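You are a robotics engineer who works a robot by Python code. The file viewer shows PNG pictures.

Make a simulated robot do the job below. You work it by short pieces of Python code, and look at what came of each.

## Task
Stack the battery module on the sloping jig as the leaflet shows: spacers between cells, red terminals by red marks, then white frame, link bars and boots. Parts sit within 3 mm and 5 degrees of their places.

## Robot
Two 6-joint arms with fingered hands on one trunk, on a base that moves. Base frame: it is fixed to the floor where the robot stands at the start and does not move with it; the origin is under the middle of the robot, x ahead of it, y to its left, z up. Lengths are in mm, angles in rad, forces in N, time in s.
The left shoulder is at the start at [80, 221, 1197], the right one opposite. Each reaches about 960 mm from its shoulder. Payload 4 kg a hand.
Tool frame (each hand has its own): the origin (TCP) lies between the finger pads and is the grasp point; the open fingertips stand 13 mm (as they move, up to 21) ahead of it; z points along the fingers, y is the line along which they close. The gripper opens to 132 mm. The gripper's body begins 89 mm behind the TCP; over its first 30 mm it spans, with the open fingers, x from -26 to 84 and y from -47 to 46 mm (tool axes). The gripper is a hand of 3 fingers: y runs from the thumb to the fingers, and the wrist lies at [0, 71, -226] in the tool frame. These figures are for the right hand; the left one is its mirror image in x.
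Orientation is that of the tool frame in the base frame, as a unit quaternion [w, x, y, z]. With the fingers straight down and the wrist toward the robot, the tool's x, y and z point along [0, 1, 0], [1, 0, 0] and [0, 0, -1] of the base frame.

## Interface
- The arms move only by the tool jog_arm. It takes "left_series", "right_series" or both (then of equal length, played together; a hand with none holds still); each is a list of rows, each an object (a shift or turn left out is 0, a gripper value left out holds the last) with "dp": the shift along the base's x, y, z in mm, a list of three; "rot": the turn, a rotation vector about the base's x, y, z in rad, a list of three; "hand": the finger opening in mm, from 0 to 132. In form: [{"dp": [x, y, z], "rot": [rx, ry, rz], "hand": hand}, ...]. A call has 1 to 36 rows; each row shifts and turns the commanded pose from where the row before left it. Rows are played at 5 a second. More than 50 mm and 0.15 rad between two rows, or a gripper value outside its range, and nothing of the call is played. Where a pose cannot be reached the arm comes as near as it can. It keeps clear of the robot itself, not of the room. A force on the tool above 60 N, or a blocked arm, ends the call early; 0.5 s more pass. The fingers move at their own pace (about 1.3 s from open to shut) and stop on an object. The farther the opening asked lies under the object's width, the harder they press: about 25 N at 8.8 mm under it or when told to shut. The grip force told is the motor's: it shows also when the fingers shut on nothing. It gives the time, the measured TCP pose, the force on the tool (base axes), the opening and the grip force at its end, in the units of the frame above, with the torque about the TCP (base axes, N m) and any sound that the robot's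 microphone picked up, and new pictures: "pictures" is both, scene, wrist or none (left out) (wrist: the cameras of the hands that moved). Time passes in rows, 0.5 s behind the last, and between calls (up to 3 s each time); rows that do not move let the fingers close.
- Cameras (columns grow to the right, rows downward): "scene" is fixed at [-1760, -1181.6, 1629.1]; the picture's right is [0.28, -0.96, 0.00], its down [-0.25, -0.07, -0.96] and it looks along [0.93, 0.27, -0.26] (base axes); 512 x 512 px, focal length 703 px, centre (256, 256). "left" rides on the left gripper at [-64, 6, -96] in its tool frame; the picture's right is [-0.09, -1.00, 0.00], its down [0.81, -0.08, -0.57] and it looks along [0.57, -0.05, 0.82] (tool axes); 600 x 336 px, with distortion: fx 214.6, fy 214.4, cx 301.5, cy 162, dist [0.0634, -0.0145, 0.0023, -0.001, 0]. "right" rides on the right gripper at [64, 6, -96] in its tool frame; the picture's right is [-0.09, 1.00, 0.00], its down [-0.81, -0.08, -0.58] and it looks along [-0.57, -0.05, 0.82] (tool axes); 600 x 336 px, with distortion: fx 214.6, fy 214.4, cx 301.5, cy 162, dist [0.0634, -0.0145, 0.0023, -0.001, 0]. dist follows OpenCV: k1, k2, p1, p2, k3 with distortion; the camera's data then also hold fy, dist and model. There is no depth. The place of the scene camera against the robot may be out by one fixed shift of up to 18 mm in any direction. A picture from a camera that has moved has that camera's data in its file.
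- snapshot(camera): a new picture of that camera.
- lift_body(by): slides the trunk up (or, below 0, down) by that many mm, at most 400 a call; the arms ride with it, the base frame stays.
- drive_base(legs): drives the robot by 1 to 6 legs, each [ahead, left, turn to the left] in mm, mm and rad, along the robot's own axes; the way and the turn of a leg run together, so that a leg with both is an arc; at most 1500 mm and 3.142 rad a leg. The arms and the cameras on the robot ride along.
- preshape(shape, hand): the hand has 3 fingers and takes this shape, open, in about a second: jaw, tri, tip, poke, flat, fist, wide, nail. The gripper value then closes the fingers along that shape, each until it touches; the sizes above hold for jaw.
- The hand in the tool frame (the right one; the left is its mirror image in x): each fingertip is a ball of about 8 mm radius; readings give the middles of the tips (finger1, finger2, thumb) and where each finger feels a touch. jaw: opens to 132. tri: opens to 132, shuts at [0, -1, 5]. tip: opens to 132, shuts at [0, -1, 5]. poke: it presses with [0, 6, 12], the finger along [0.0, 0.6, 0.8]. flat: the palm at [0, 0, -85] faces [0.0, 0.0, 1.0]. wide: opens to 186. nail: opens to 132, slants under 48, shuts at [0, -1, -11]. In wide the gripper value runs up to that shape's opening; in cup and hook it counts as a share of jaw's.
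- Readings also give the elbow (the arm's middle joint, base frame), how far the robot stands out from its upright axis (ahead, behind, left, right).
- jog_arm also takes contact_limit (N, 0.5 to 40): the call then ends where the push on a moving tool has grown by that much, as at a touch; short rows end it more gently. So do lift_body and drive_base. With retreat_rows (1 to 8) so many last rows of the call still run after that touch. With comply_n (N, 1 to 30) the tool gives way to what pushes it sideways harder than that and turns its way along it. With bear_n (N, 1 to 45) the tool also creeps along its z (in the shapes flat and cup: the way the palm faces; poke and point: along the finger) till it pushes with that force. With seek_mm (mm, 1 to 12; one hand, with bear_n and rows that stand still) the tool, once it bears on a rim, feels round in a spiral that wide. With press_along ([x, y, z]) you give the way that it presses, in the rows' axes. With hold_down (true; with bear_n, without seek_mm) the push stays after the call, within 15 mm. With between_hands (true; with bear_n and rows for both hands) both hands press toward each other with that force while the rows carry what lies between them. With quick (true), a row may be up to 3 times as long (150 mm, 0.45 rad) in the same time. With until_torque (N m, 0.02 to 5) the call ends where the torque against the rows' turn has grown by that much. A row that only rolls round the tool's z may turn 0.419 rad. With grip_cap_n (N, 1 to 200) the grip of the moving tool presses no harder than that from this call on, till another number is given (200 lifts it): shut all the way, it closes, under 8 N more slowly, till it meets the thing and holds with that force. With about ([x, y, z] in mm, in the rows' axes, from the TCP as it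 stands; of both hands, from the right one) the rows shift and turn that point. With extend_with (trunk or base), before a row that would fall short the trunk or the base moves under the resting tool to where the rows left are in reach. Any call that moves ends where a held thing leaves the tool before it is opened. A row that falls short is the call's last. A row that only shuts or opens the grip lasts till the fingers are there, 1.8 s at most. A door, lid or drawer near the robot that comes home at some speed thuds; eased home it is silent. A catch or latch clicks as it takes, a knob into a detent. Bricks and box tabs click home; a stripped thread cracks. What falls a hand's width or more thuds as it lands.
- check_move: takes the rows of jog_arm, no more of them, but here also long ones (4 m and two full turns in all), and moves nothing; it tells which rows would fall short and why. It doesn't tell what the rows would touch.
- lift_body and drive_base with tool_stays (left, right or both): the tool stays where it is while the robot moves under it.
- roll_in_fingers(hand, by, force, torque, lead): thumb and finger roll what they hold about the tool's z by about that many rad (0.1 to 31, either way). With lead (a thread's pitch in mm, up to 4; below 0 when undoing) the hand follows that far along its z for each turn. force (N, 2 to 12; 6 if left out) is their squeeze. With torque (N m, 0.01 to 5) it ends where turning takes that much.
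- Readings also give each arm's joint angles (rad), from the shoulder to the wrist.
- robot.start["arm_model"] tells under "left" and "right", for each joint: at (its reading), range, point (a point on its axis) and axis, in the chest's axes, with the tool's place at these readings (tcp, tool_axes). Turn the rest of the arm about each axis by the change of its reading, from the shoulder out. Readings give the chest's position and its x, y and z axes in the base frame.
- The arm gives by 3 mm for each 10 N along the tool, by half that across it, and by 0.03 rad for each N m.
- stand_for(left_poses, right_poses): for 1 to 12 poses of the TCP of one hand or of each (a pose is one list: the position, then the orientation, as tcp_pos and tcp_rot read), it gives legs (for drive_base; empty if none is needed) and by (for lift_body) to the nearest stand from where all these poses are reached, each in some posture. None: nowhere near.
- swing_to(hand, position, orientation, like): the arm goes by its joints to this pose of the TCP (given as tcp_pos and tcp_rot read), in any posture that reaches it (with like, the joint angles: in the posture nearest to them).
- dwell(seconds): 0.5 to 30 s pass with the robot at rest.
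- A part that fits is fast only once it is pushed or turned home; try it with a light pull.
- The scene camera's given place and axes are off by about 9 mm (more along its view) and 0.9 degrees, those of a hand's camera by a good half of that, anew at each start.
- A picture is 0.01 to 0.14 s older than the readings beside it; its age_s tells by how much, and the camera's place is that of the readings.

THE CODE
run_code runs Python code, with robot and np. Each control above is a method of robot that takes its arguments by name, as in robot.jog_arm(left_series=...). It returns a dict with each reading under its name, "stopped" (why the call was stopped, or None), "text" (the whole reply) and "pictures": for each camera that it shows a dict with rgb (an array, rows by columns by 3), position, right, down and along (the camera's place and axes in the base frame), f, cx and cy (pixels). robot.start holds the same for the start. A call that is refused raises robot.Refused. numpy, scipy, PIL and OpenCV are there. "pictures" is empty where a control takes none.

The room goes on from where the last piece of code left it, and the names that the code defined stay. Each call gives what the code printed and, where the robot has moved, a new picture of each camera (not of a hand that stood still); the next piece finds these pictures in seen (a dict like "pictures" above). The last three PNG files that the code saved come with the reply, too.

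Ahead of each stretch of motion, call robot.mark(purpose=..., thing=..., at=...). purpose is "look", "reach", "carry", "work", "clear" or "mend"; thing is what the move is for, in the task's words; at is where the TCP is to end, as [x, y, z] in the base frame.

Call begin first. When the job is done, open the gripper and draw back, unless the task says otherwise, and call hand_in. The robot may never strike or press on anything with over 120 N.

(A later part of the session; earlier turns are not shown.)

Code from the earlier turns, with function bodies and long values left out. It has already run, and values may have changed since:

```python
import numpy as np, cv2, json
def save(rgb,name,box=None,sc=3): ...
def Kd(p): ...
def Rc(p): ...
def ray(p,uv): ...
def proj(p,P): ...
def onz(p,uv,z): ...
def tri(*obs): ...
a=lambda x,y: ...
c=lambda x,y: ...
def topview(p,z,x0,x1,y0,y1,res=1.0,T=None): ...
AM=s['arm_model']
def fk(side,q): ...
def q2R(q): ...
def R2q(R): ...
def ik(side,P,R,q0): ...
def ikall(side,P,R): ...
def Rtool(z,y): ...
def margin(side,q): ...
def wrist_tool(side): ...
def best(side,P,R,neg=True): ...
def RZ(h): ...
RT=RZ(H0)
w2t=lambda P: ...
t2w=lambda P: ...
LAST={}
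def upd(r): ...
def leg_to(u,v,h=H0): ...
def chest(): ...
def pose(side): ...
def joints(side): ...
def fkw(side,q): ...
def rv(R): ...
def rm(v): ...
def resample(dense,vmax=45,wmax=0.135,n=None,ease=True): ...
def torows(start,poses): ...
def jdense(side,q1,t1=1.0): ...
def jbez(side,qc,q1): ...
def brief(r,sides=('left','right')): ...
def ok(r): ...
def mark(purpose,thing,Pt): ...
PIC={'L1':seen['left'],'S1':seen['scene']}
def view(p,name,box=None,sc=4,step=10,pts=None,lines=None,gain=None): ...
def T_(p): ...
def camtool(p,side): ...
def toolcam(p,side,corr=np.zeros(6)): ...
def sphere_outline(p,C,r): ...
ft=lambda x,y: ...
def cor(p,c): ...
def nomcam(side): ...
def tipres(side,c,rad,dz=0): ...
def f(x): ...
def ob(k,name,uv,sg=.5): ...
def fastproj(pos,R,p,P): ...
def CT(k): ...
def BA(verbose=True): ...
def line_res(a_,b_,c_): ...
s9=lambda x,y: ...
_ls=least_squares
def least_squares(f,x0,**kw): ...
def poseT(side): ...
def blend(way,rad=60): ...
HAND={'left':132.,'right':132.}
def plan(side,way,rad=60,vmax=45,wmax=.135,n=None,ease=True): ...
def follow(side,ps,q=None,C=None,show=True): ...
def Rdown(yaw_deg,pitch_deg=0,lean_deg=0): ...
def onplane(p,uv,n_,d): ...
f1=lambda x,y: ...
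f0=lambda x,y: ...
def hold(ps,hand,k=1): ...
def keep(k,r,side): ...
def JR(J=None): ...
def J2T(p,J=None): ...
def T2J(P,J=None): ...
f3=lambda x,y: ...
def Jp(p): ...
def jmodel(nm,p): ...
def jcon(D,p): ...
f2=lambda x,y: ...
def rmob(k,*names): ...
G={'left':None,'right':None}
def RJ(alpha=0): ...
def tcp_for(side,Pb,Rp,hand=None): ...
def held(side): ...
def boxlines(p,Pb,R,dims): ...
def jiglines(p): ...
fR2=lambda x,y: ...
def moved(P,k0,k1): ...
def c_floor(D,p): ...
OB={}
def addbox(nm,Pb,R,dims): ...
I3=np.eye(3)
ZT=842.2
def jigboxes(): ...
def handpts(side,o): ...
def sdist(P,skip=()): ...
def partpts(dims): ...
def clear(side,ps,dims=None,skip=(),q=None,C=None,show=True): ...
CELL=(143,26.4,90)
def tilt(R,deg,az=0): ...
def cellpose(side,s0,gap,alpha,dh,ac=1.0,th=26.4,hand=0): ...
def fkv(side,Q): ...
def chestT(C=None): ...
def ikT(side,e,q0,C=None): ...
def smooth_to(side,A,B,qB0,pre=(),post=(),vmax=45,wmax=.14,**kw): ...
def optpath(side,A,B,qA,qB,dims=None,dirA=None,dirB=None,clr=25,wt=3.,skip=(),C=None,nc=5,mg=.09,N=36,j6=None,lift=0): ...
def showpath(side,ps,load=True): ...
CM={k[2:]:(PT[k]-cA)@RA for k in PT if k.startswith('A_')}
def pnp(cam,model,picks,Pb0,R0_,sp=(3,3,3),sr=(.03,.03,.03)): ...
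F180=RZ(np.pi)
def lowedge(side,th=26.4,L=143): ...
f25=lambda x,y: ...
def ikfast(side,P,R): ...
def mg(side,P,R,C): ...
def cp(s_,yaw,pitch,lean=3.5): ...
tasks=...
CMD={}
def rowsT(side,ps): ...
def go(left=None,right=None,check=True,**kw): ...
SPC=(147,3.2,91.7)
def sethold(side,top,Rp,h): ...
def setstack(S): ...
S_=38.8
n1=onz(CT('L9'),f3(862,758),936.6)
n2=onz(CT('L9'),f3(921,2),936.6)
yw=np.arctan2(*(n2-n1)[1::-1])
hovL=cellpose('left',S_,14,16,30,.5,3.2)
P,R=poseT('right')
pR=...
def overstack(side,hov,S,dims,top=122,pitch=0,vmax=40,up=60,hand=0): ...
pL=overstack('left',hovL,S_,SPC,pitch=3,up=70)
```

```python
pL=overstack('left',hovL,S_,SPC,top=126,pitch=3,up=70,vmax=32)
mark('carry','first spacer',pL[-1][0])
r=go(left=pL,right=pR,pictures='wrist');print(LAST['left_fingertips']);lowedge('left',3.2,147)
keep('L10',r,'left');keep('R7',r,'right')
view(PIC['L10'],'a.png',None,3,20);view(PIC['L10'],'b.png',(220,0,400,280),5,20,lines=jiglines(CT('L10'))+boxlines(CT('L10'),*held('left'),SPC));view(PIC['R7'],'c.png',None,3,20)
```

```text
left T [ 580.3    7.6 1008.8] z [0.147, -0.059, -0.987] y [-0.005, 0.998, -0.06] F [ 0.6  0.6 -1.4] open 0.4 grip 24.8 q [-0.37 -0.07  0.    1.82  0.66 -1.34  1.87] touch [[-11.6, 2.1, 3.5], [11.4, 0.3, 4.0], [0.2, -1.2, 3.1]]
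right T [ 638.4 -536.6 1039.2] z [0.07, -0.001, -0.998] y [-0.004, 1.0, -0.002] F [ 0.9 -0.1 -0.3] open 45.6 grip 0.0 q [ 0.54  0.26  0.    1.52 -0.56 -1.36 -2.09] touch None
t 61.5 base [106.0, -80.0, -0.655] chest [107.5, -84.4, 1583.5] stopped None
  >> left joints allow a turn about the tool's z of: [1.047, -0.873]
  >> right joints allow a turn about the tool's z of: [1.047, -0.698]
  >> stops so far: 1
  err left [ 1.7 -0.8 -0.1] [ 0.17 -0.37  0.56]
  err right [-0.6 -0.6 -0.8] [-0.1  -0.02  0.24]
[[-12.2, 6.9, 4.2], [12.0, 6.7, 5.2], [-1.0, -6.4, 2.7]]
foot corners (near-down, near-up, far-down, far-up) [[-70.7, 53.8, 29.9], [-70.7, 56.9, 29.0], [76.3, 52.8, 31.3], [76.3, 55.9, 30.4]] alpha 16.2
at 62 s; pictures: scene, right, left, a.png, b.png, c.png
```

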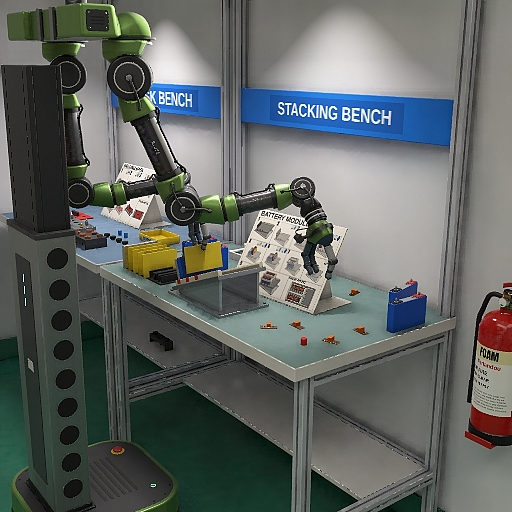

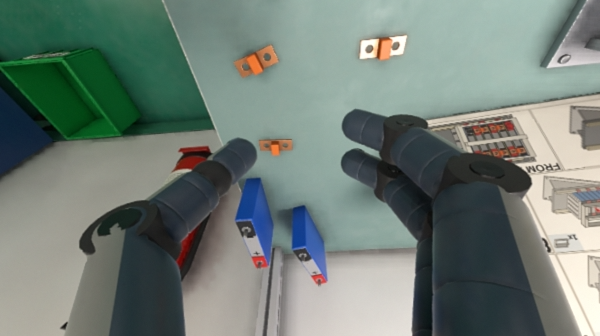

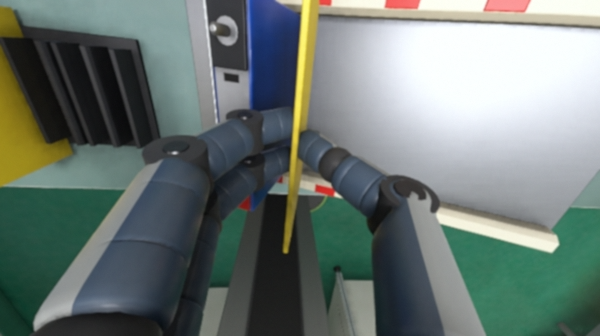

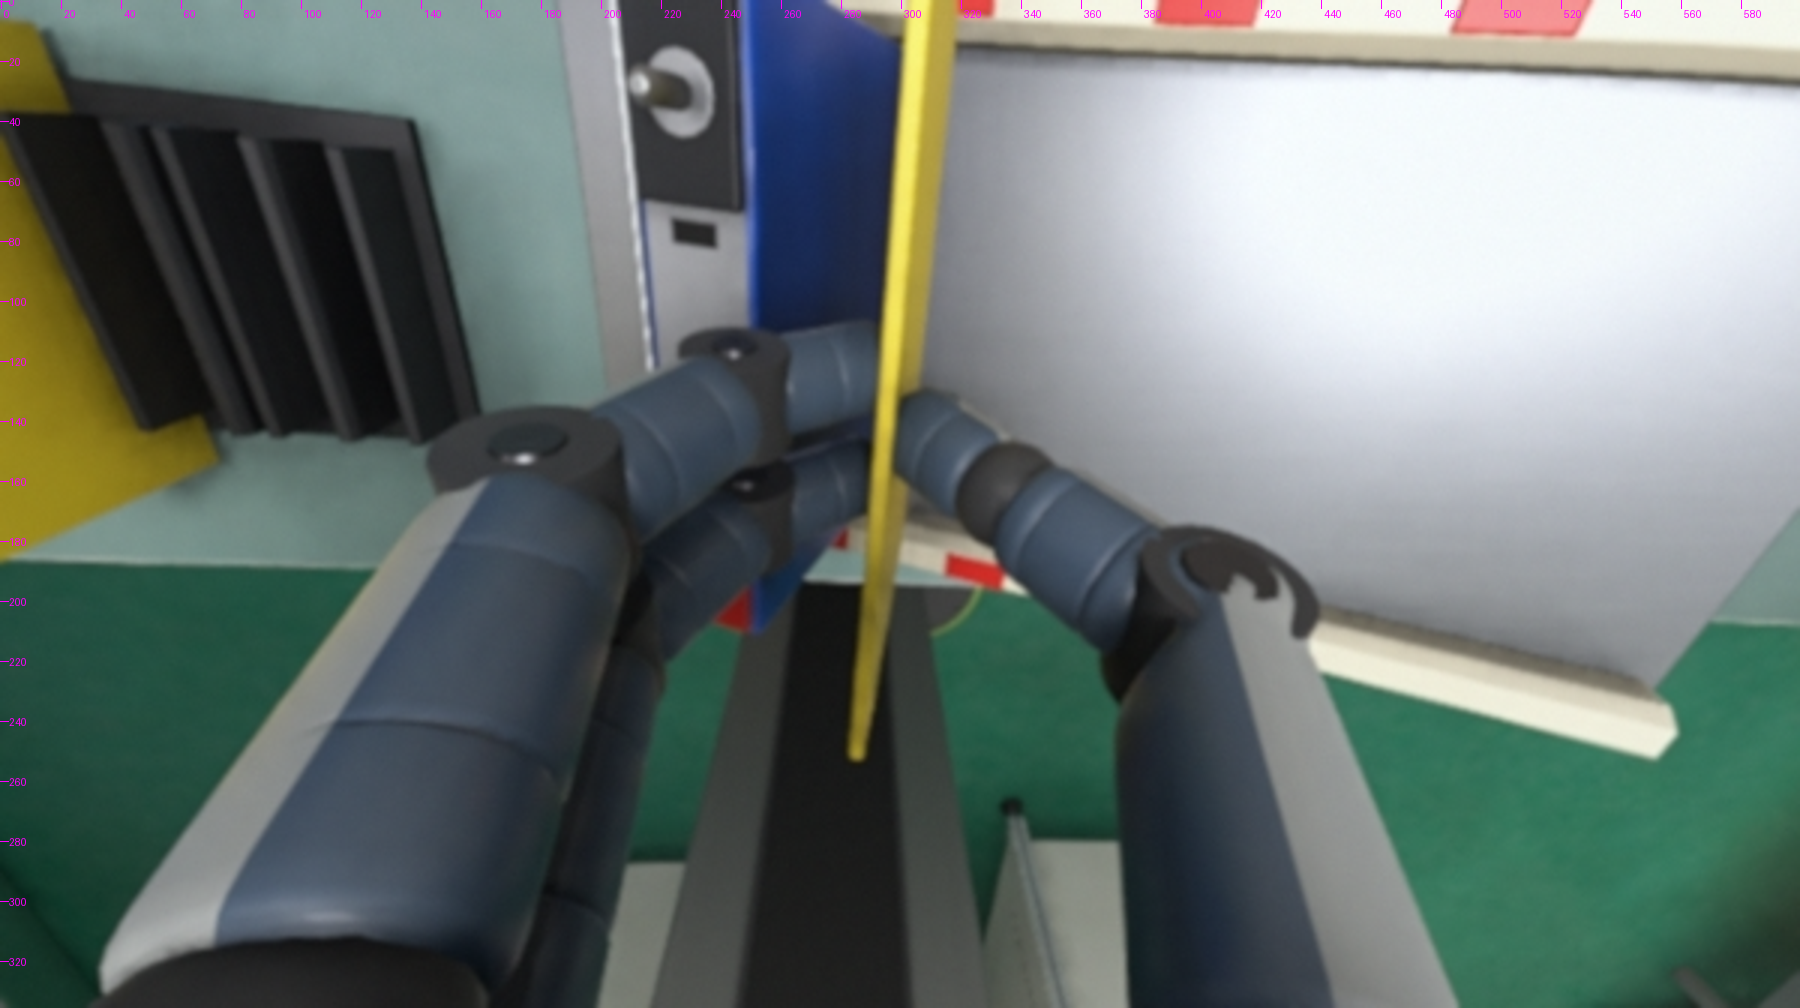

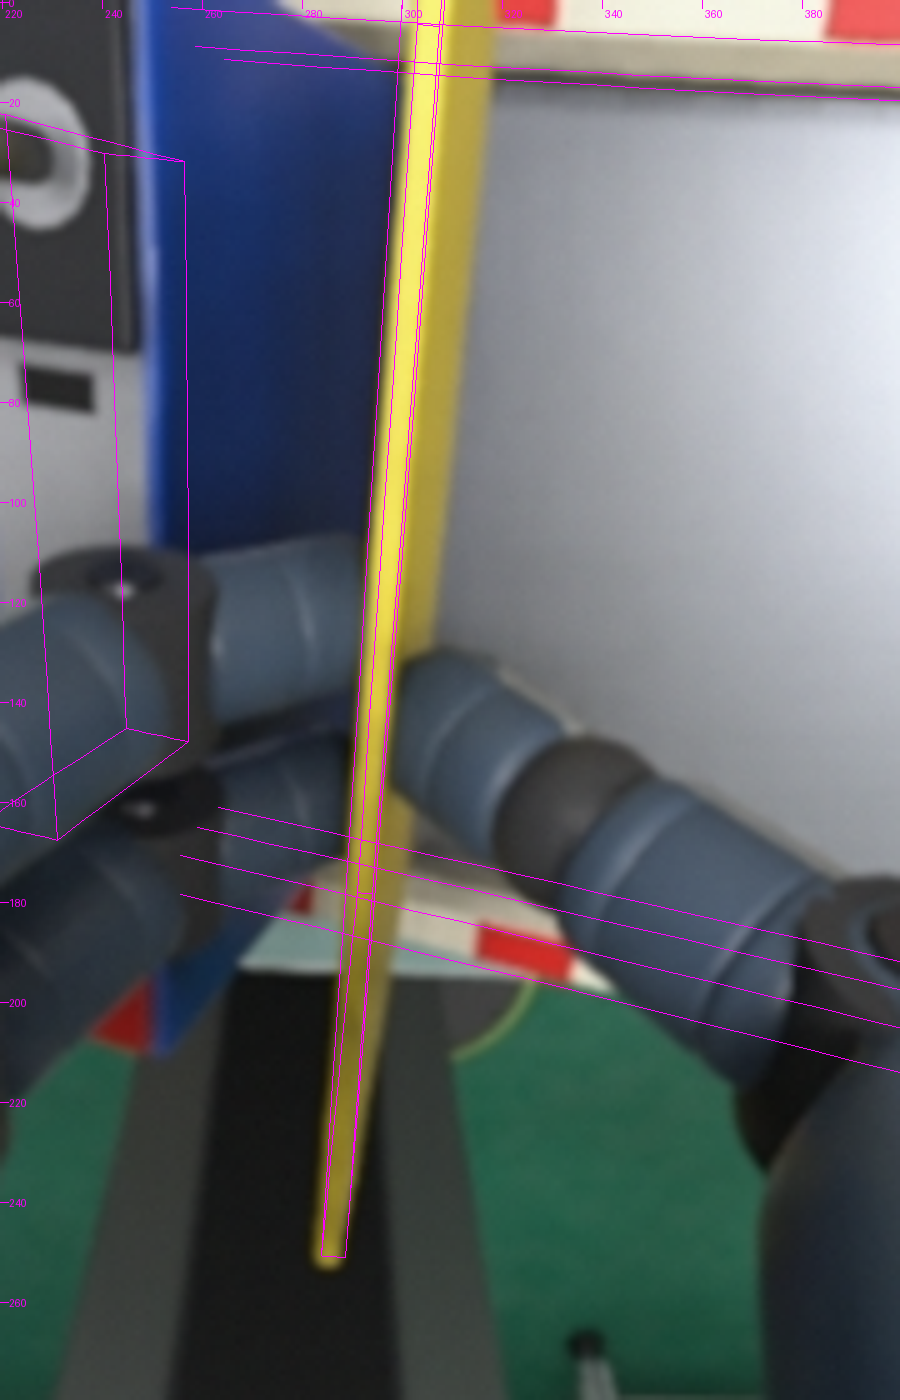

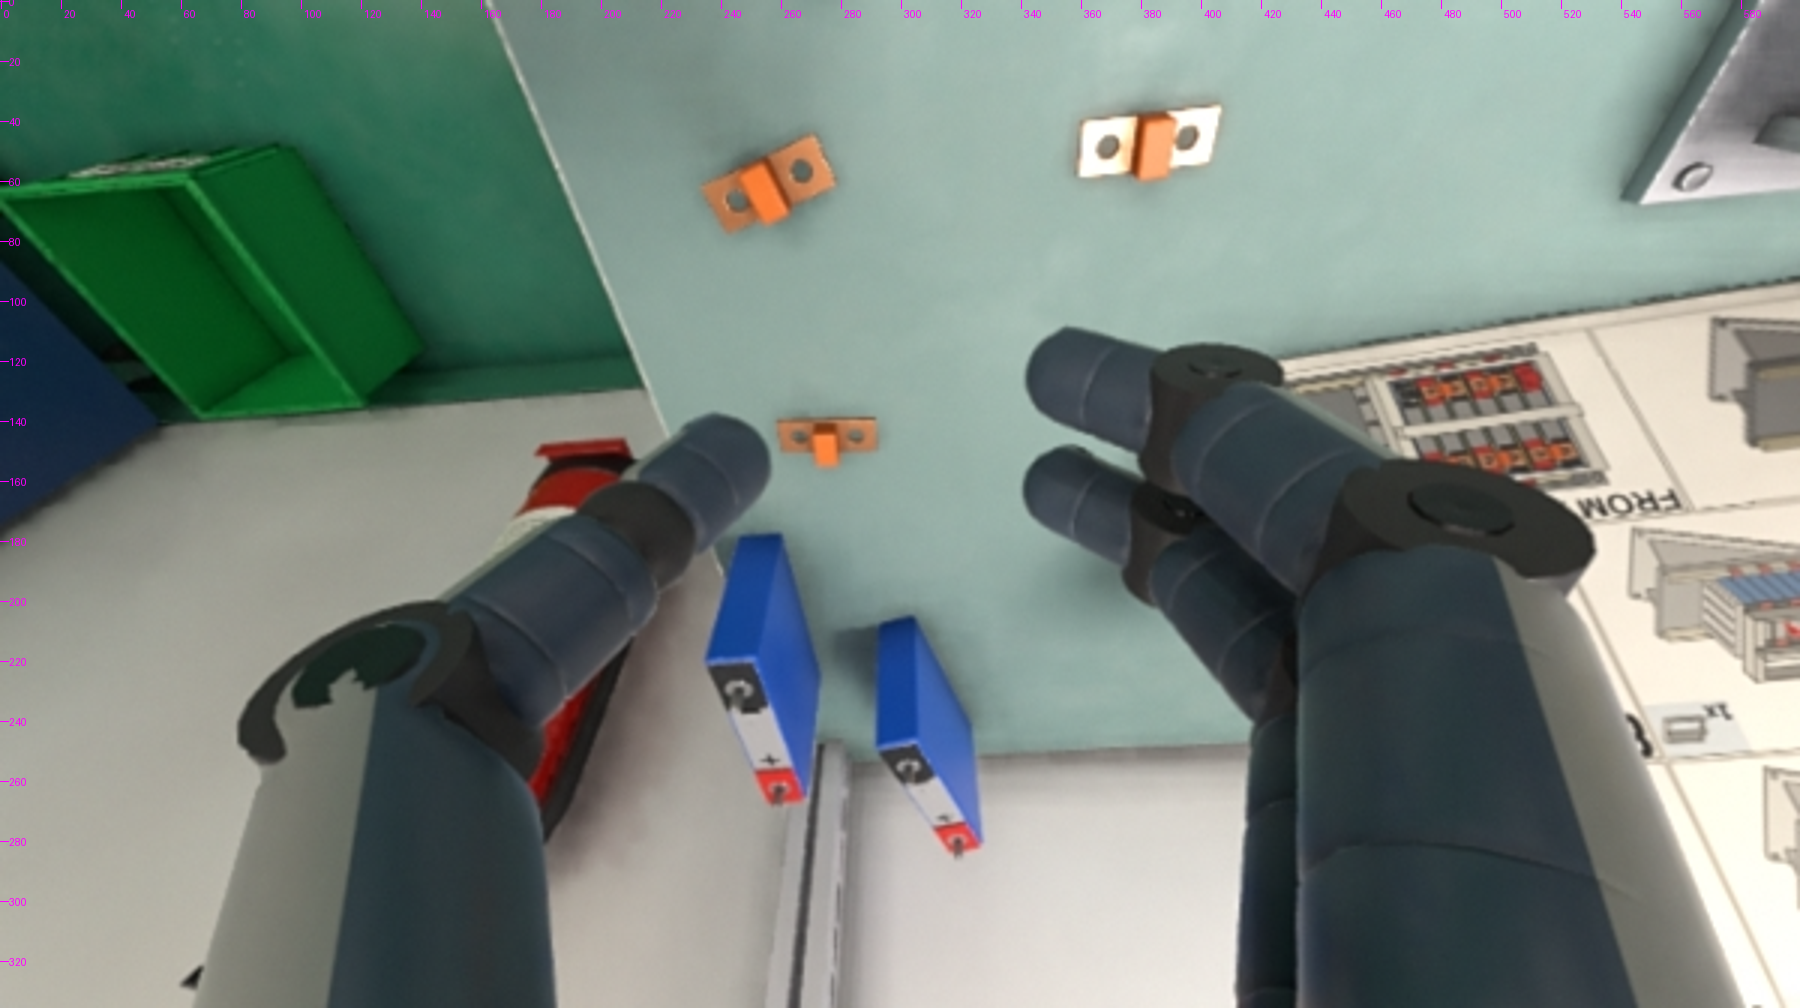

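```python
def yellow_edges(p,rows,x0=272,x1=335):
    im=p['rgb'].astype(float);out=[]
    for v in rows:
        l=im[v-1:v+2,x0:x1].mean(0);y=(l[:,0]+l[:,1])/2-l[:,2];i=y.argmax()
        def edge(d):
            j=i
            while 3<j<len(y)-4 and y[j]>.35*y[i]: j+=d
            inn=y[j-3*d];bg=y[j+3*d];h=(inn+bg)/2;j=j-3*d
            while y[j+d]>h: j+=d
            return x0+j+d*(y[j]-h)/(y[j]-y[j+d])
        out.append((v,edge(-1),edge(1)))
    return np.array(out)
def fit_spacer(k,side='left',dims=SPC):
    cam=CT(k);E=yellow_edges(PIC[k],list(range(24,100,8))+list(range(200,244,6)));Pb0,R0_=held(side);piv=np.array([0,0,dims[2]-10]);c0=Pb0+R0_@piv
    def get(x): R=R0_@rm([x[1],0,x[2]]);return c0+R0_@[0,x[0],0]-R@piv,R
    def f(x):
        Pb,R=get(x);lo=np.full(len(E),1e9);hi=-lo
        for j in(-1,1):
            for A,B in(([-1,j,0],[1,j,0]),([-1,j,1],[1,j,1]),([-1,j,0],[-1,j,1])):
                uv=proj(cam,Pb+(np.linspace(A,B,14)*[dims[0]/2,(dims[1]+x[3])/2,dims[2]])@R.T);o=uv[:,1].argsort();u=np.interp(E[:,0],uv[o,1],uv[o,0],left=np.nan,right=np.nan)
                lo=np.fmin(lo,u);hi=np.fmax(hi,u)
        return np.r_[lo-E[:,1],hi-E[:,2],x[1]*2,x[3]*2]
    r=min((_ls(f,[0,t0,0,0],loss='huber',f_scale=.5) for t0 in(-.08,.08)),key=lambda r:r.cost)
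    print('spacer: shift %.1f tilt %.1f yaw %.1f dth %.1f rms %.2f'%(r.x[0],np.degrees(r.x[1]),np.degrees(r.x[2]),r.x[3],np.sqrt(np.mean(r.fun**2))))
    Pb,Rp=get(r.x);P,R=poseT(side);G[side]=(R.T@(Pb-P),R.T@Rp);print(G[side][0])
fit_spacer('L10');lowedge('left',3.2,147)
pk={k:f3(*u) for k,u in dict(bir=(643,200),bil=(741,210),minus=(695,233),pb=(681,92),sb=(641,82),cfl=(748,631)).items()}
Pb,Rp=pnp(CT('L10'),CM,pk,J2T([.5,26,0]),RJ()@F180,sp=(3,3,1),sr=(.01,.01,.01));print('cell1 foot',T2J(Pb),'top',T2J(Pb+Rp@[0,0,90]))
pL=plan('left',[cellpose('left',S_,3,16,24,0,3.2),cellpose('left',S_,1.5,16,8,0,3.2),cellpose('left',S_,1.5,16,-4,0,3.2)],6,4,.03,ease=False)
clear('left',pL,SPC,skip=('slope','rail1','rail-1'));
```

```text
spacer: shift -0.8 tilt -4.5 yaw -0.6 dth 0.3 rms 0.18
[11.62 -8.45 85.93]
foot corners (near-down, near-up, far-down, far-up) [[-70.7, 60.1, 28.1], [-70.7, 63.2, 27.5], [76.3, 60.5, 29.2], [76.3, 63.7, 28.5]] alpha 11.6
pnp shift [ 0.26  1.72 -1.29] rot deg [-0.01 -0.22 -0.09] rms px 0.38
cell1 foot [-0.08 27.7  -1.29] top [ 0.27 27.72 88.71]
left rows 11 worst margin (np.float64(0.66), 3) maxerr 0.0 q end [-0.41 -0.05  0.    1.7   0.59 -1.28  1.87] elbow [ 231.  212. 1208.] min elbow z 1207
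h23:stack p16:stack m0.66 | h20:stack p11:stack m0.66 | h16:stack p7:stack m0.66 | h13:stack p4:stack m0.66 | h10:stack p2:stack m0.67 | h9:stack p2:stack m0.68 | h7:stack p2:stack m0.69 | h5:stack p2:stack m0.70 | h4:stack p2:stack m0.71 | h1:stack p1:stack m0.72 | h-0:stack p3:stack m0.73
at 62 s; pictures: none, as the robot has not moved
```

```python
S_=40.5;setstack(S_);CMD.pop('left',None)
pL=plan('left',[cellpose('left',S_,3,17.3,24,0,3.2),cellpose('left',S_,1.2,17.3,8,0,3.2),cellpose('left',S_,1.2,17.3,-5,0,3.2)],6,4,.03,ease=False)
mark('carry','first spacer',pL[-1][0])
r=go(left=pL,contact_limit=4,pictures='wrist');lowedge('left',3.2,147);print(len(pL),w2t(LAST['left_moment']))
keep('L11',r,'left');fit_spacer('L11');lowedge('left',3.2,147);view(PIC['L11'],'a.png',None,3,20)
```

```text
left T [577.5   6.2 974.6] z [0.132, 0.041, -0.99] y [-0.006, 0.999, 0.04] F [-0.4 -0.4  0.5] open 0.1 grip 24.9 q [-0.43 -0.05  0.    1.71  0.56 -1.29  1.9 ] touch [[-12.6, 2.5, 3.4], [11.3, 0.0, 3.7], [-0.3, -1.0, 3.2]]
t 64.5 base [106.0, -80.0, -0.655] chest [107.7, -84.7, 1583.5] stopped stopped in row 11 (left hand): the force on the tool changed by as much as was asked; the commanded pose now lies on the row's line, as far along as the tool got
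  >> left joints allow a turn about the tool's z of: [1.222, -0.873]
  >> stops so far: 1
  >> stopped in row 11 (left hand): the force on the tool changed by as much as was asked; the commanded pose now lies on the row's line, as far along as the tool got
foot corners (near-down, near-up, far-down, far-up) [[-74.8, 41.4, -1.0], [-74.8, 44.4, -2.0], [72.2, 41.0, -2.0], [72.2, 44.0, -3.0]] alpha 17.4
11 [ 0.   -0.04  0.  ]
Traceback (most recent call last):
  File "code52", line 6, in <module>
    keep('L11',r,'left');fit_spacer('L11');lowedge('left',3.2,147);view(PIC['L11'],'a.png',None,3,20)
                         ~~~~~~~~~~^^^^^^^
  File "code51", line 15, in fit_spacer
    cam=CT(k);E=yellow_edges(PIC[k],list(range(24,100,8))+list(range(200,244,6)));Pb0,R0_=held(side);piv=np.array([0,0,dims[2]-10]);c0=Pb0+R0_@piv
                ~~~~~~~~~~~~^^^^^^^^^^^^^^^^^^^^^^^^^^^^^^^^^^^^^^^^^^^^^^^^^^^^^
  File "code51", line 12, in yellow_edges
    out.append((v,edge(-1),edge(1)))
                  ~~~~^^^^
  File "code51", line 9, in edge
    inn=y[j-3*d];bg=y[j+3*d];h=(inn+bg)/2;j=j-3*d
        ~^^^^^^^
IndexError: index 65 is out of bounds for axis 0 with size 63
at 65 s; pictures: scene, left
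```

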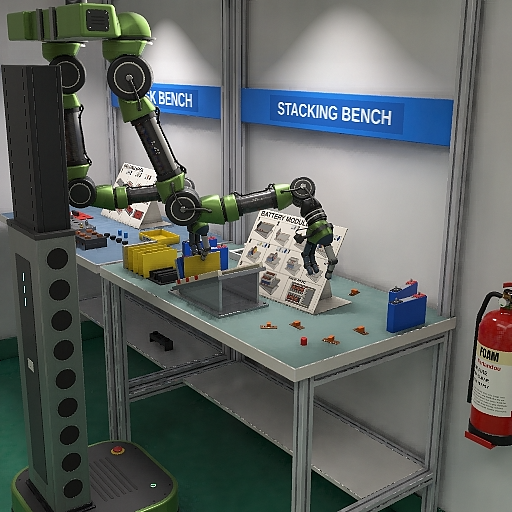

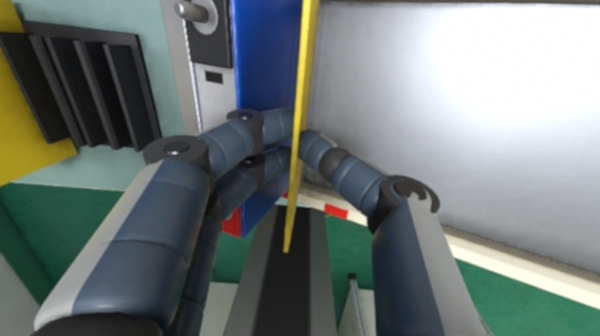

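```python
def yellow_edges(p,rows,x0=270,x1=340):
    im=p['rgb'].astype(float);out=[]
    for v in rows:
        l=im[v-1:v+2,x0:x1].mean(0);y=(l[:,0]+l[:,1])/2-l[:,2];i=y.argmax()
        def edge(d):
            j=i
            while 4<j<len(y)-5 and y[j]>.35*y[i]: j+=d
            if not 4<j<len(y)-5: return np.nan
            inn=y[j-3*d];bg=y[j+3*d];h=(inn+bg)/2;j=j-3*d
            while y[j+d]>h: j+=d
            return x0+j+d*(y[j]-h)/(y[j]-y[j+d])
        e=(v,edge(-1),edge(1))
        if np.isfinite(e).all(): out.append(e)
    return np.array(out)
fit_spacer('L11');lowedge('left',3.2,147)
def release(side,op,op2,dpitch=8,du=-14,lean=0):
    P,R=poseT(side);M=JR();up=R@G[side][1][:,2]
    return [(P,R,op)]*2+resample(blend([(P,R,op),(P+up*7+M@[0,0,4],R,op),(P+up*8+M@[0,0,20],R,op),(P+M@[du,6,70],rm([-np.radians(lean),0,0])@tilt(R,dpitch),op2)],8),13,.08)
pL=release('left',10,20,lean=6);clear('left',pL)
mark('clear','first spacer',pL[-1][0])
r=go(left=pL,pictures='wrist');keep('L12',r,'left');view(PIC['L12'],'a.png',(170,0,400,260),6,20)
```

```text
spacer: shift -0.9 tilt 0.3 yaw -0.1 dth 0.2 rms 0.24
[11.61 -8.95 85.88]
foot corners (near-down, near-up, far-down, far-up) [[-74.8, 41.7, -1.1], [-74.8, 44.7, -2.1], [72.2, 41.6, -2.2], [72.2, 44.6, -3.2]] alpha 17.7
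left rows 9 worst margin (np.float64(0.56), 8) maxerr 0.0 q end [-0.36 -0.19  0.    2.    0.63 -1.31  1.85] elbow [ 183.  231. 1208.] min elbow z 1207
h1:stack m0.72 | h1:stack m0.72 | h4:stack m0.70 | h10:stack m0.66 | h18:stack m0.65 | h25:studs m0.66 | h33:studs m0.63 | h40:studs m0.58 | h44:studs m0.56
left T [ 564.6   26.7 1042.4] z [0.27, -0.059, -0.961] y [-0.006, 0.998, -0.063] F [ 0.4 -1.1  0.1] open 20.1 grip 0.1 q [-0.36 -0.19  0.    2.    0.63 -1.31  1.84] touch None
t 67.5 base [106.0, -80.0, -0.655] chest [107.2, -84.0, 1583.5] stopped None
  >> left joints allow a turn about the tool's z of: [1.047, -0.873]
  >> stops so far: 1
  err left [1.2 1.6 0.2] [ 0.13 -0.13 -0.27]
at 67 s; pictures: scene, left, a.png
```

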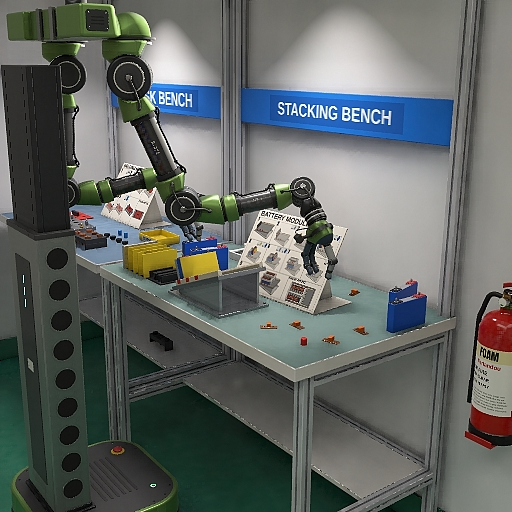

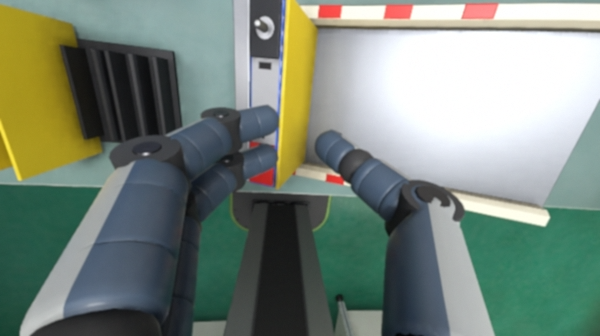

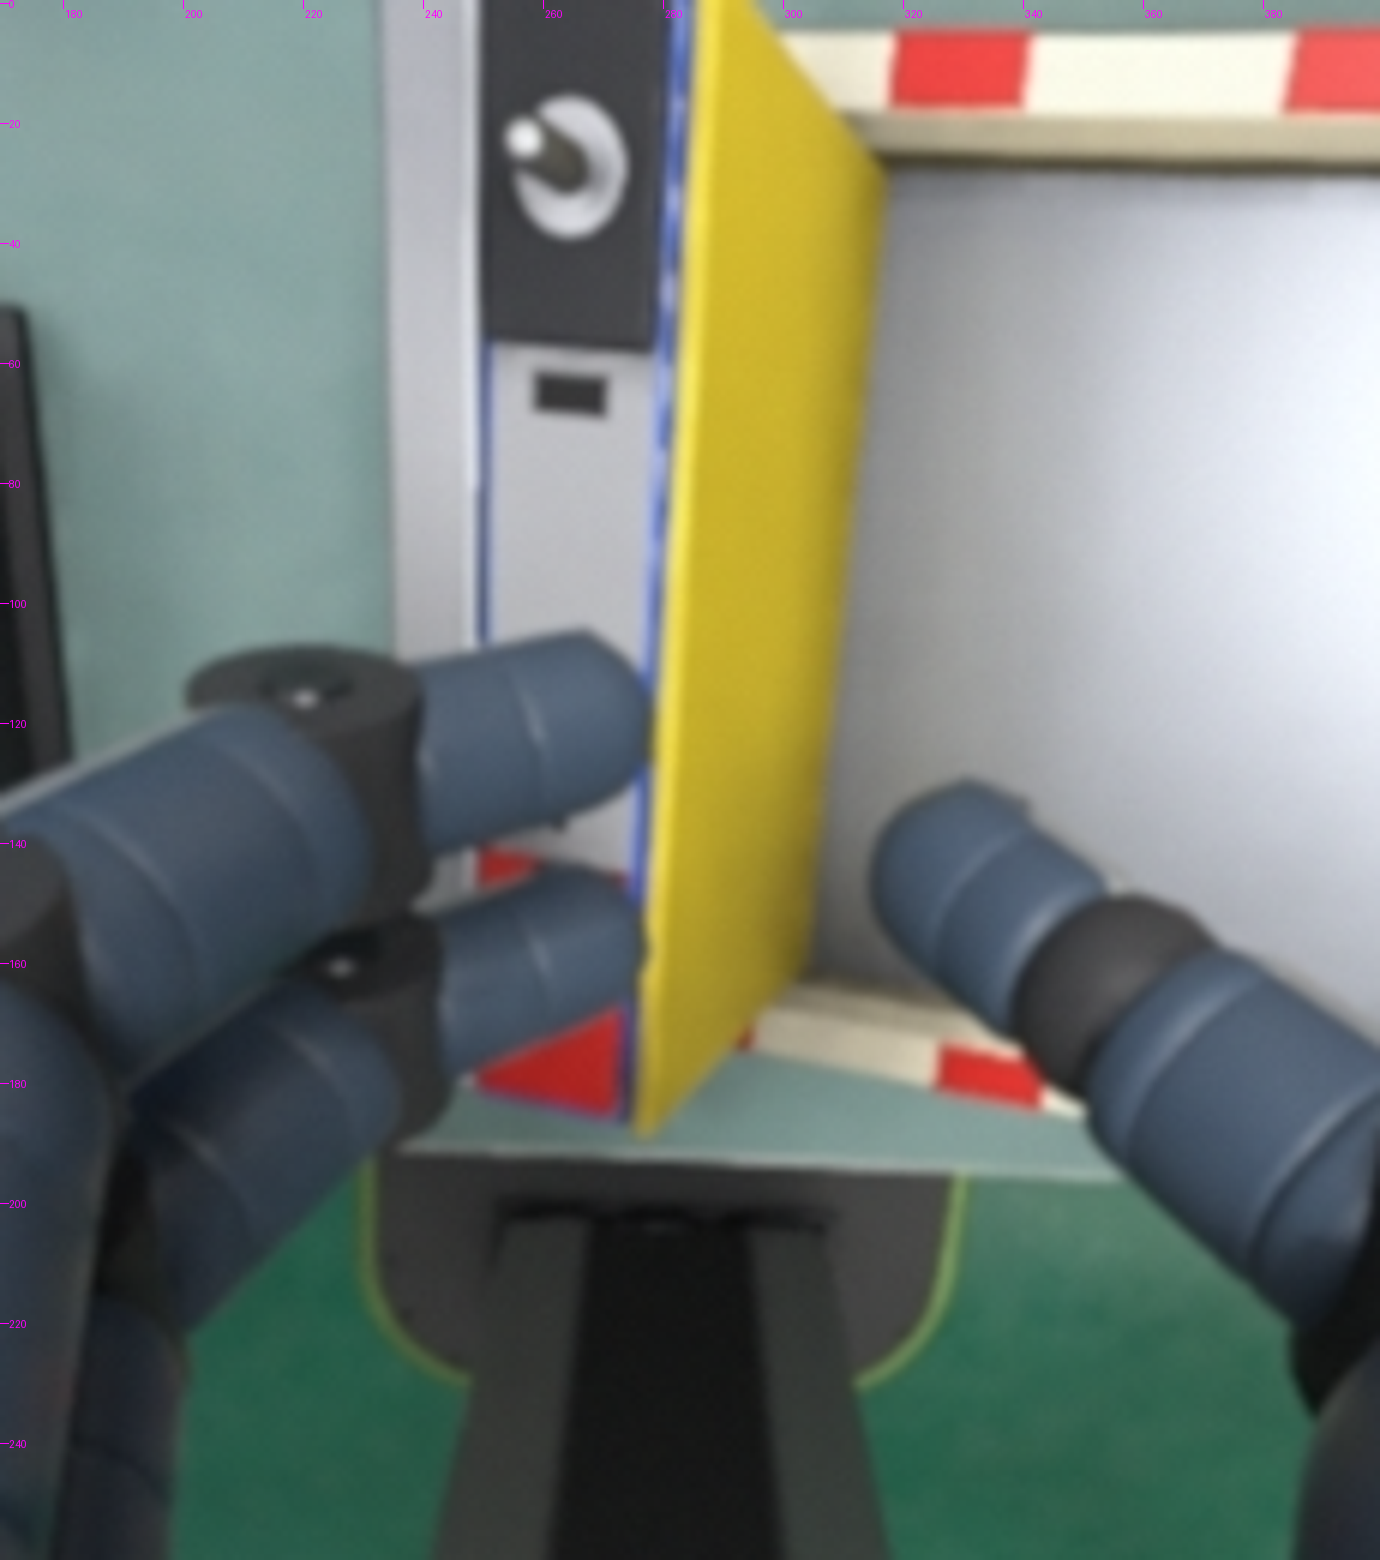

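```python
def onh(k,uv,h):
    n_=JR()[:,2];return T2J(onplane(CT(k),uv,n_,J2T([0,0,h])@n_))
g=lambda x,y:(x/6+169.5,y/6-.5)
for nm,u,h in[('foot far',(888,172),0),('foot near',(810,975),0),('top near',(645,1135),90),('top far',(708,3),90),('pad',(570,166),91.7),('stud',(524,137),104),('m2il',(890,105),19.5),('m2ir',(1025,108),19.5),('m3il',(941,1042),19.5)]: print(nm,onh('L12',g(*u),h))
S_=43.6;setstack(S_)
pL=plan('left',[([650,130,1050],Rdown(-6,16,1),44),([744.8,220,1005],Rdown(-11.5,12),46),([744.8,220,972],Rdown(-11.5,11),46)],[80,20],42,.1)
clear('left',pL)
mark('reach','second cell',pL[-1][0])
r=go(left=pL,pictures='wrist');keep('L13',r,'left');view(PIC['L13'],'a.png',None,3,20)
```

```text
foot far [73.36 45.53  0.  ]
foot near [-76.26  46.36   0.  ]
top near [-74.2  44.   90. ]
top far [68.42 43.8  90.  ]
pad [51.92 28.18 91.7 ]
stud [ 51.68  28.39 104.  ]
m2il [77.95 49.29 19.5 ]
m2ir [77.9  70.75 19.5 ]
m3il [-78.26  78.58  19.5 ]
left rows 9 worst margin (np.float64(0.32), 6) maxerr 0.0 q end [ 0.16  0.37  0.    1.15  0.71 -1.62  1.15] elbow [ 381.  245. 1248.] min elbow z 1207
h45:studs m0.58 | h51:studs m0.55 | h57:studs m0.46 | h68:studs m0.40 | h78:L1 m0.35 | h61:L1 m0.32 | h48:L1 m0.32 | h29:L1 m0.36 | h18:L1 m0.39
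left T [744.4 220.4 972.1] z [0.186, -0.037, -0.982] y [0.2, 0.98, 0.001] F [-0.5  0.2 -0.5] open 45.0 grip 0.0 q [ 0.16  0.35  0.    1.18  0.71 -1.63  1.15] touch None
t 69.7 base [106.0, -79.9, -0.655] chest [107.0, -84.1, 1582.9] stopped None
  >> left joints allow a turn about the tool's z of: [4.363, -1.571]
  >> stops so far: 1
  err left [-0.4  0.4  0.1] [ 0.08  0.05 -0.03]
at 70 s; pictures: scene, left, a.png
```

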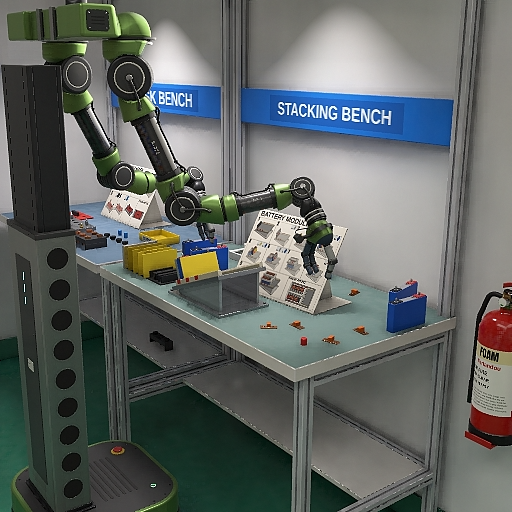

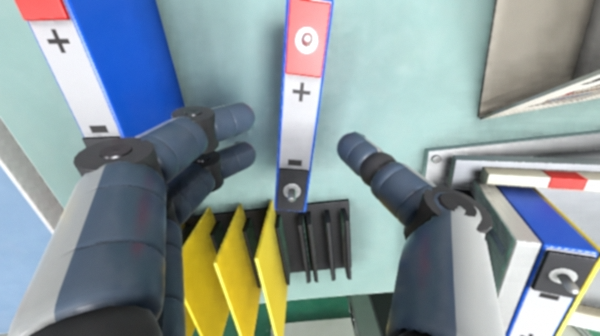

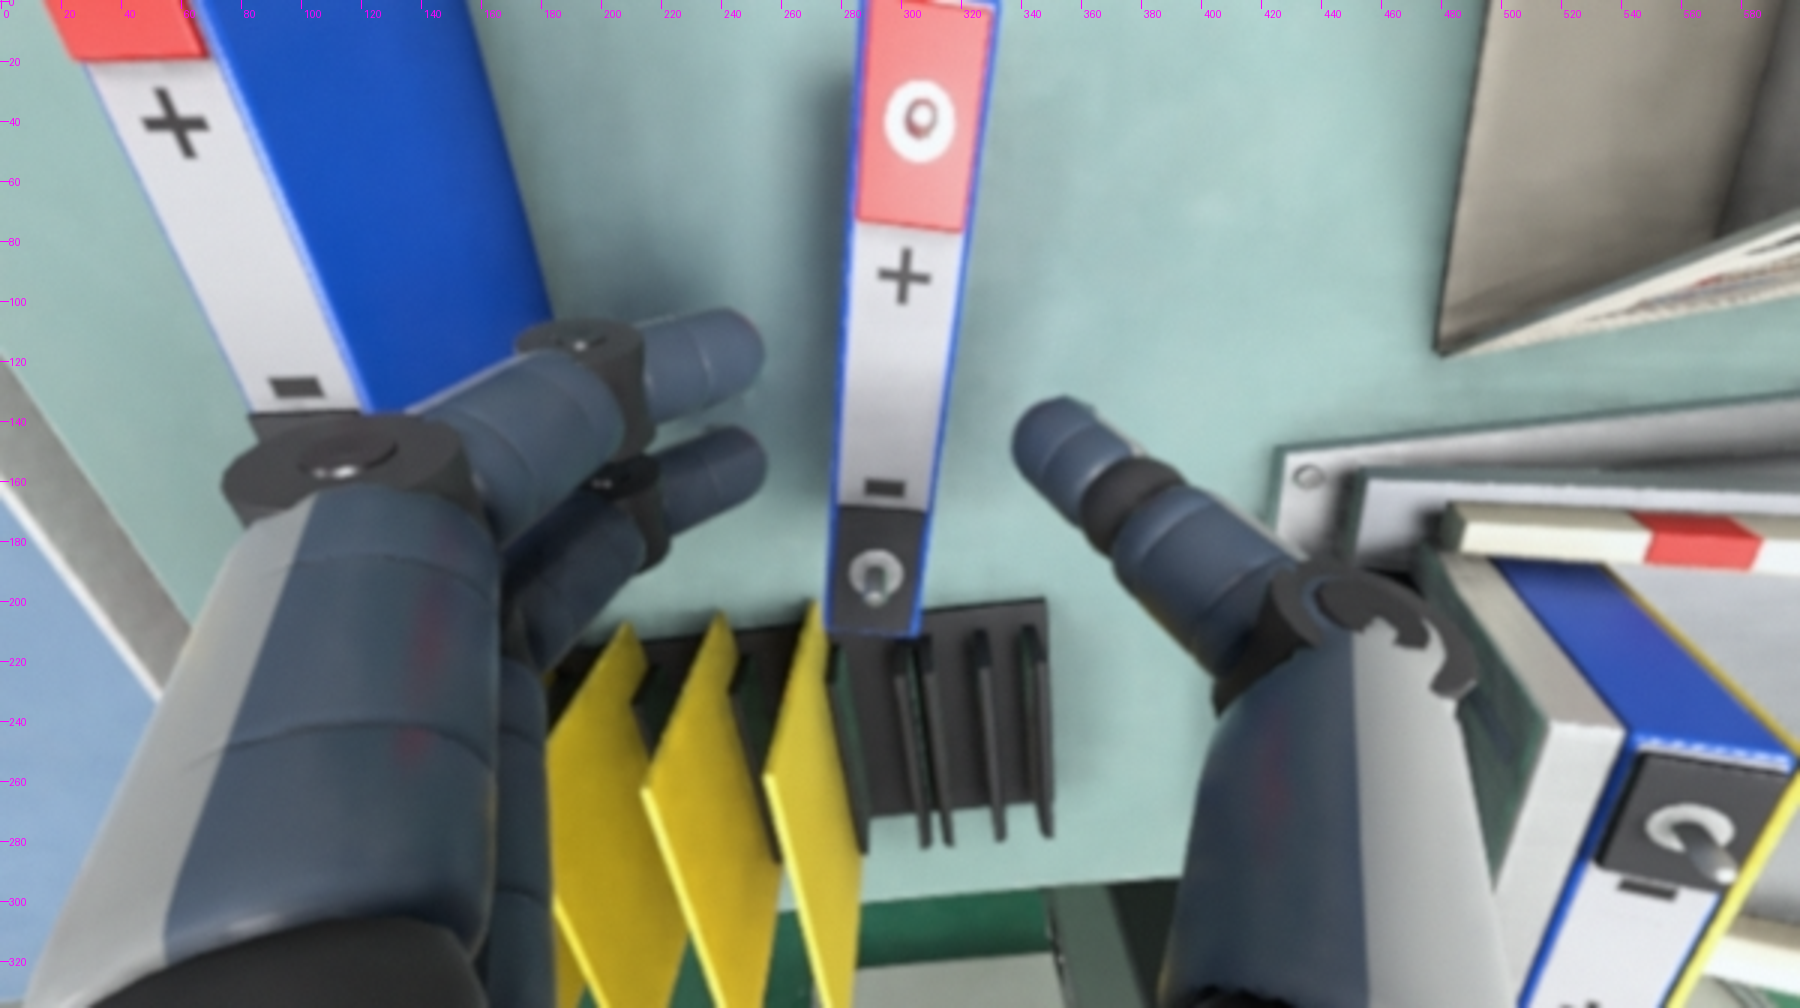

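```python
def cellfit(k,picks,Pb0,R0_,**kw): return pnp(CT(k),CM,{a_:f3(*u) for a_,u in picks.items()},np.array(Pb0,float),R0_,**kw)
Pb,Rp=cellfit('L13',dict(pr=(920,121),sr=(922,117),ril=(856,219),rir=(960,231),plus=(904,276),minus=(884,488),bil=(838,505),bir=(925,512),pb=(876,574),sb=(875,597)),[744.8,220,ZT],RZ(np.radians(-11.5)),sp=(5,5,1),sr=(.003,.003,.1))
yw=np.degrees(np.arctan2(Rp[1,0],Rp[0,0]));print(Pb,yw)
Pb2,Rp2=cellfit('L13',dict(ril=(75,60),rir=(212,57),plus=(175,123),minus=(297,387),bil=(248,412),bir=(360,410)),[785,360,ZT],RZ(-.1),sp=(30,30,.5),sr=(.003,.003,.3));print('L2',Pb2,np.degrees(np.arctan2(Rp2[1,0],Rp2[0,0])))
addbox('L2',Pb2,Rp2,(143,26.4,104));L2POS=(Pb2,Rp2)
CMD.pop('left',None)
Pg=np.array([Pb[0],Pb[1],ZT+81])
pL=plan('left',[(Pg+[0,0,25],Rdown(yw,10),44),(Pg,Rdown(yw,10),44)],10,16,.08);pL=hold(hold(pL,44),0)
clear('left',pL,skip=('L1',))
mark('reach','second cell',Pg)
r=go(left=pL,pictures='wrist');keep('L14',r,'left');view(PIC['L14'],'a.png',(200,0,400,290),5,20);print(LAST['left_fingertips'])
OB.pop('L1');sethold('left',Pb+[0,0,90],Rp,90)
```

```text
pnp shift [-0.49 -1.4  -3.33] rot deg [ 0.03 -0.05 -0.53] rms px 0.49
[744.11 218.76 838.87] -12.032759247553736
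pnp shift [  0.73 -12.64  -0.94] rot deg [ 0.14 -0.05  1.34] rms px 0.90
L2 [784.56 347.54 841.26] -4.393433695212812
left rows 7 worst margin (np.float64(0.4), 0) maxerr 0.0 q end [ 0.15  0.42  0.    0.93  0.71 -1.51  1.04] elbow [ 399.  247. 1257.] min elbow z 1248
h71:L2 m0.40 | h67:L2 m0.42 | h64:L2 m0.46 | h62:L2 m0.49 | h61:L2 m0.50 | h61:L2 m0.50 | h66:table m0.50
left T [746.2 217.9 921.3] z [0.17, -0.039, -0.985] y [0.208, 0.978, -0.003] F [ 0.8  1.  -2.2] open 24.4 grip 24.6 q [ 0.15  0.41  0.    0.95  0.71 -1.51  1.04] touch [[-12.1, 15.3, 5.0], [12.2, 14.9, 4.5], [-0.6, -11.7, 3.2]]
t 73.7 base [106.0, -80.0, -0.655] chest [109.6, -83.8, 1584.6] stopped None
  >> left joints allow a turn about the tool's z of: [4.363, -1.745]
  >> stops so far: 1
  err left [ 2.1 -0.8 -1.9] [-0.17 -0.02  0.01]
[[-12.5, 19.4, 4.8], [12.4, 19.5, 4.6], [-0.2, -17.4, 2.6]]
at 74 s; pictures: scene, left, a.png
```

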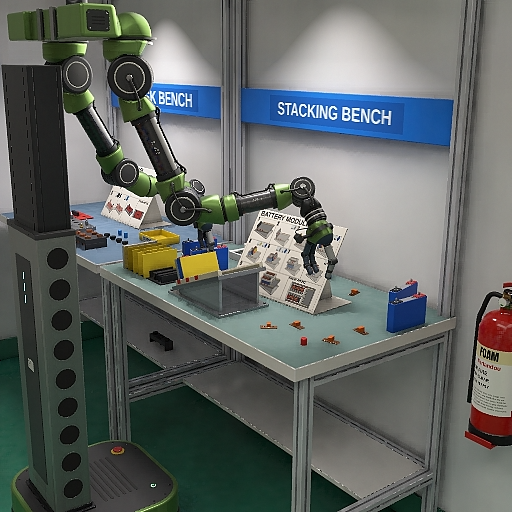

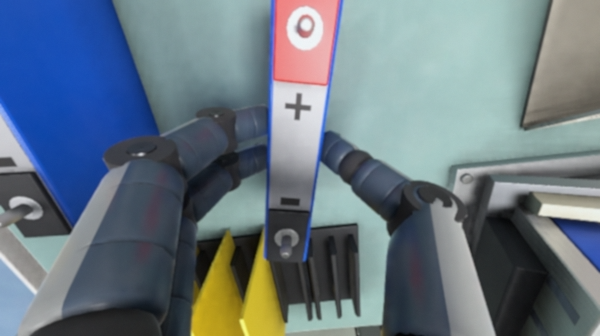

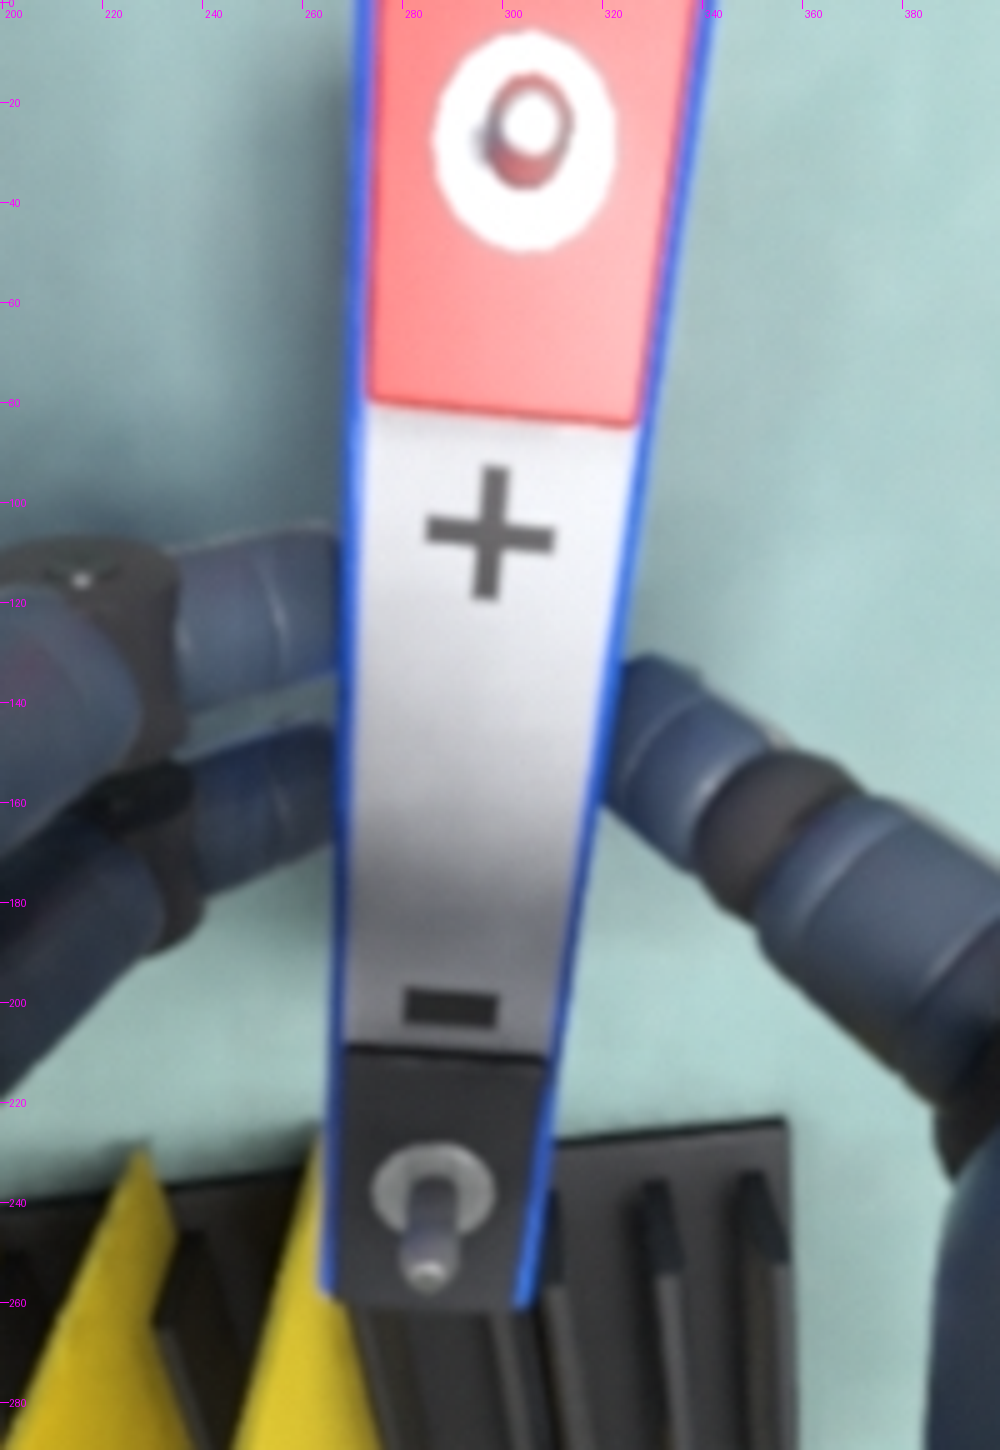

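```python
def inhand(side,k,picks,flip,conv=f3,**kw):
    Pb,Rp=held(side);F=F180 if flip else I3
    Pb,Rp=pnp(CT(k),CM,{a_:conv(*u) for a_,u in picks.items()},Pb,Rp@F,**kw);P,R=poseT(side);G[side]=(R.T@(Pb-P),R.T@Rp@F);print('in tool',G[side][0],'top',G[side][0]+G[side][1]@[0,0,90])
g=lambda x,y:(x/5+199.5,y/5-.5)
sethold('left',[744.1,218.8,ZT+90],RZ(np.radians(yw)),90)
inhand('left','L14',dict(pr=(525,143),sr=(531,124),ril=(368,400),rir=(636,428),plus=(490,535),minus=(451,1008),bil=(345,1043),bir=(548,1056),pb=(433,1190),sb=(427,1274)),False,g,sp=(3,3,3),sr=(.01,.004,.03))
hovL=cellpose('left',S_,13,17,32,.5)
P,R=poseT('left');b,A=G['left']
way=[(P+[0,0,50],R,0),tcp_for('left',[680,190,955],tilt(RZ(-.15),3),0),tcp_for('left',[600,95,1010],tilt(RZ(-.05),3),0),tcp_for('left',[579,-12,1012],tilt(RJ(18),2),0),hovL]
pL=plan('left',way,[30,60,50,35],36,.1);clear('left',pL,CELL);showpath('left',pL)
```

```text
pnp shift [-0.33 -0.59 -2.52] rot deg [ 0.11  0.02 -0.16] rms px 0.55
in tool [16.8   0.23 79.91] top [ 1.05 -0.2  -8.7 ]
left rows 14 worst margin (np.float64(0.29), 4) maxerr 0.0 q end [-0.41 -0.07  0.    1.81  0.65 -1.29  1.89] elbow [ 226.  216. 1208.] min elbow z 1208
h70:L2 p15:table m0.46 | h85:L2 p45:s4 m0.38 | h96:s4 p36:s4 m0.32 | h99:s4 p45:s4 m0.29 | h104:stack p68:s4 m0.29 | h97:studs p68:stack m0.30 | h93:studs p50:stack m0.32 | h93:studs p38:studs m0.36 | h95:studs p25:studs m0.41 | h94:studs p25:studs m0.47 | h89:studs p33:stack m0.55 | h62:studs p27:stack m0.64 | h38:stack p17:stack m0.69 | h27:stack p13:stack m0.71
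746,217,938 t0; 739,215,973 t0; 717,206,998 t1; 693,193,1021 t2; 669,175,1041 t3; 647,153,1057 t3; 626,128,1071 t3; 608,101,1083 t3; 594,69,1090 t3; 586,35,1092 t3; 580,1,1085 t3; 580,-6,1052 t3; 581,-5,1026 t3; 581,-5,1013 t4
at 74 s; pictures: none, as the robot has not moved
```

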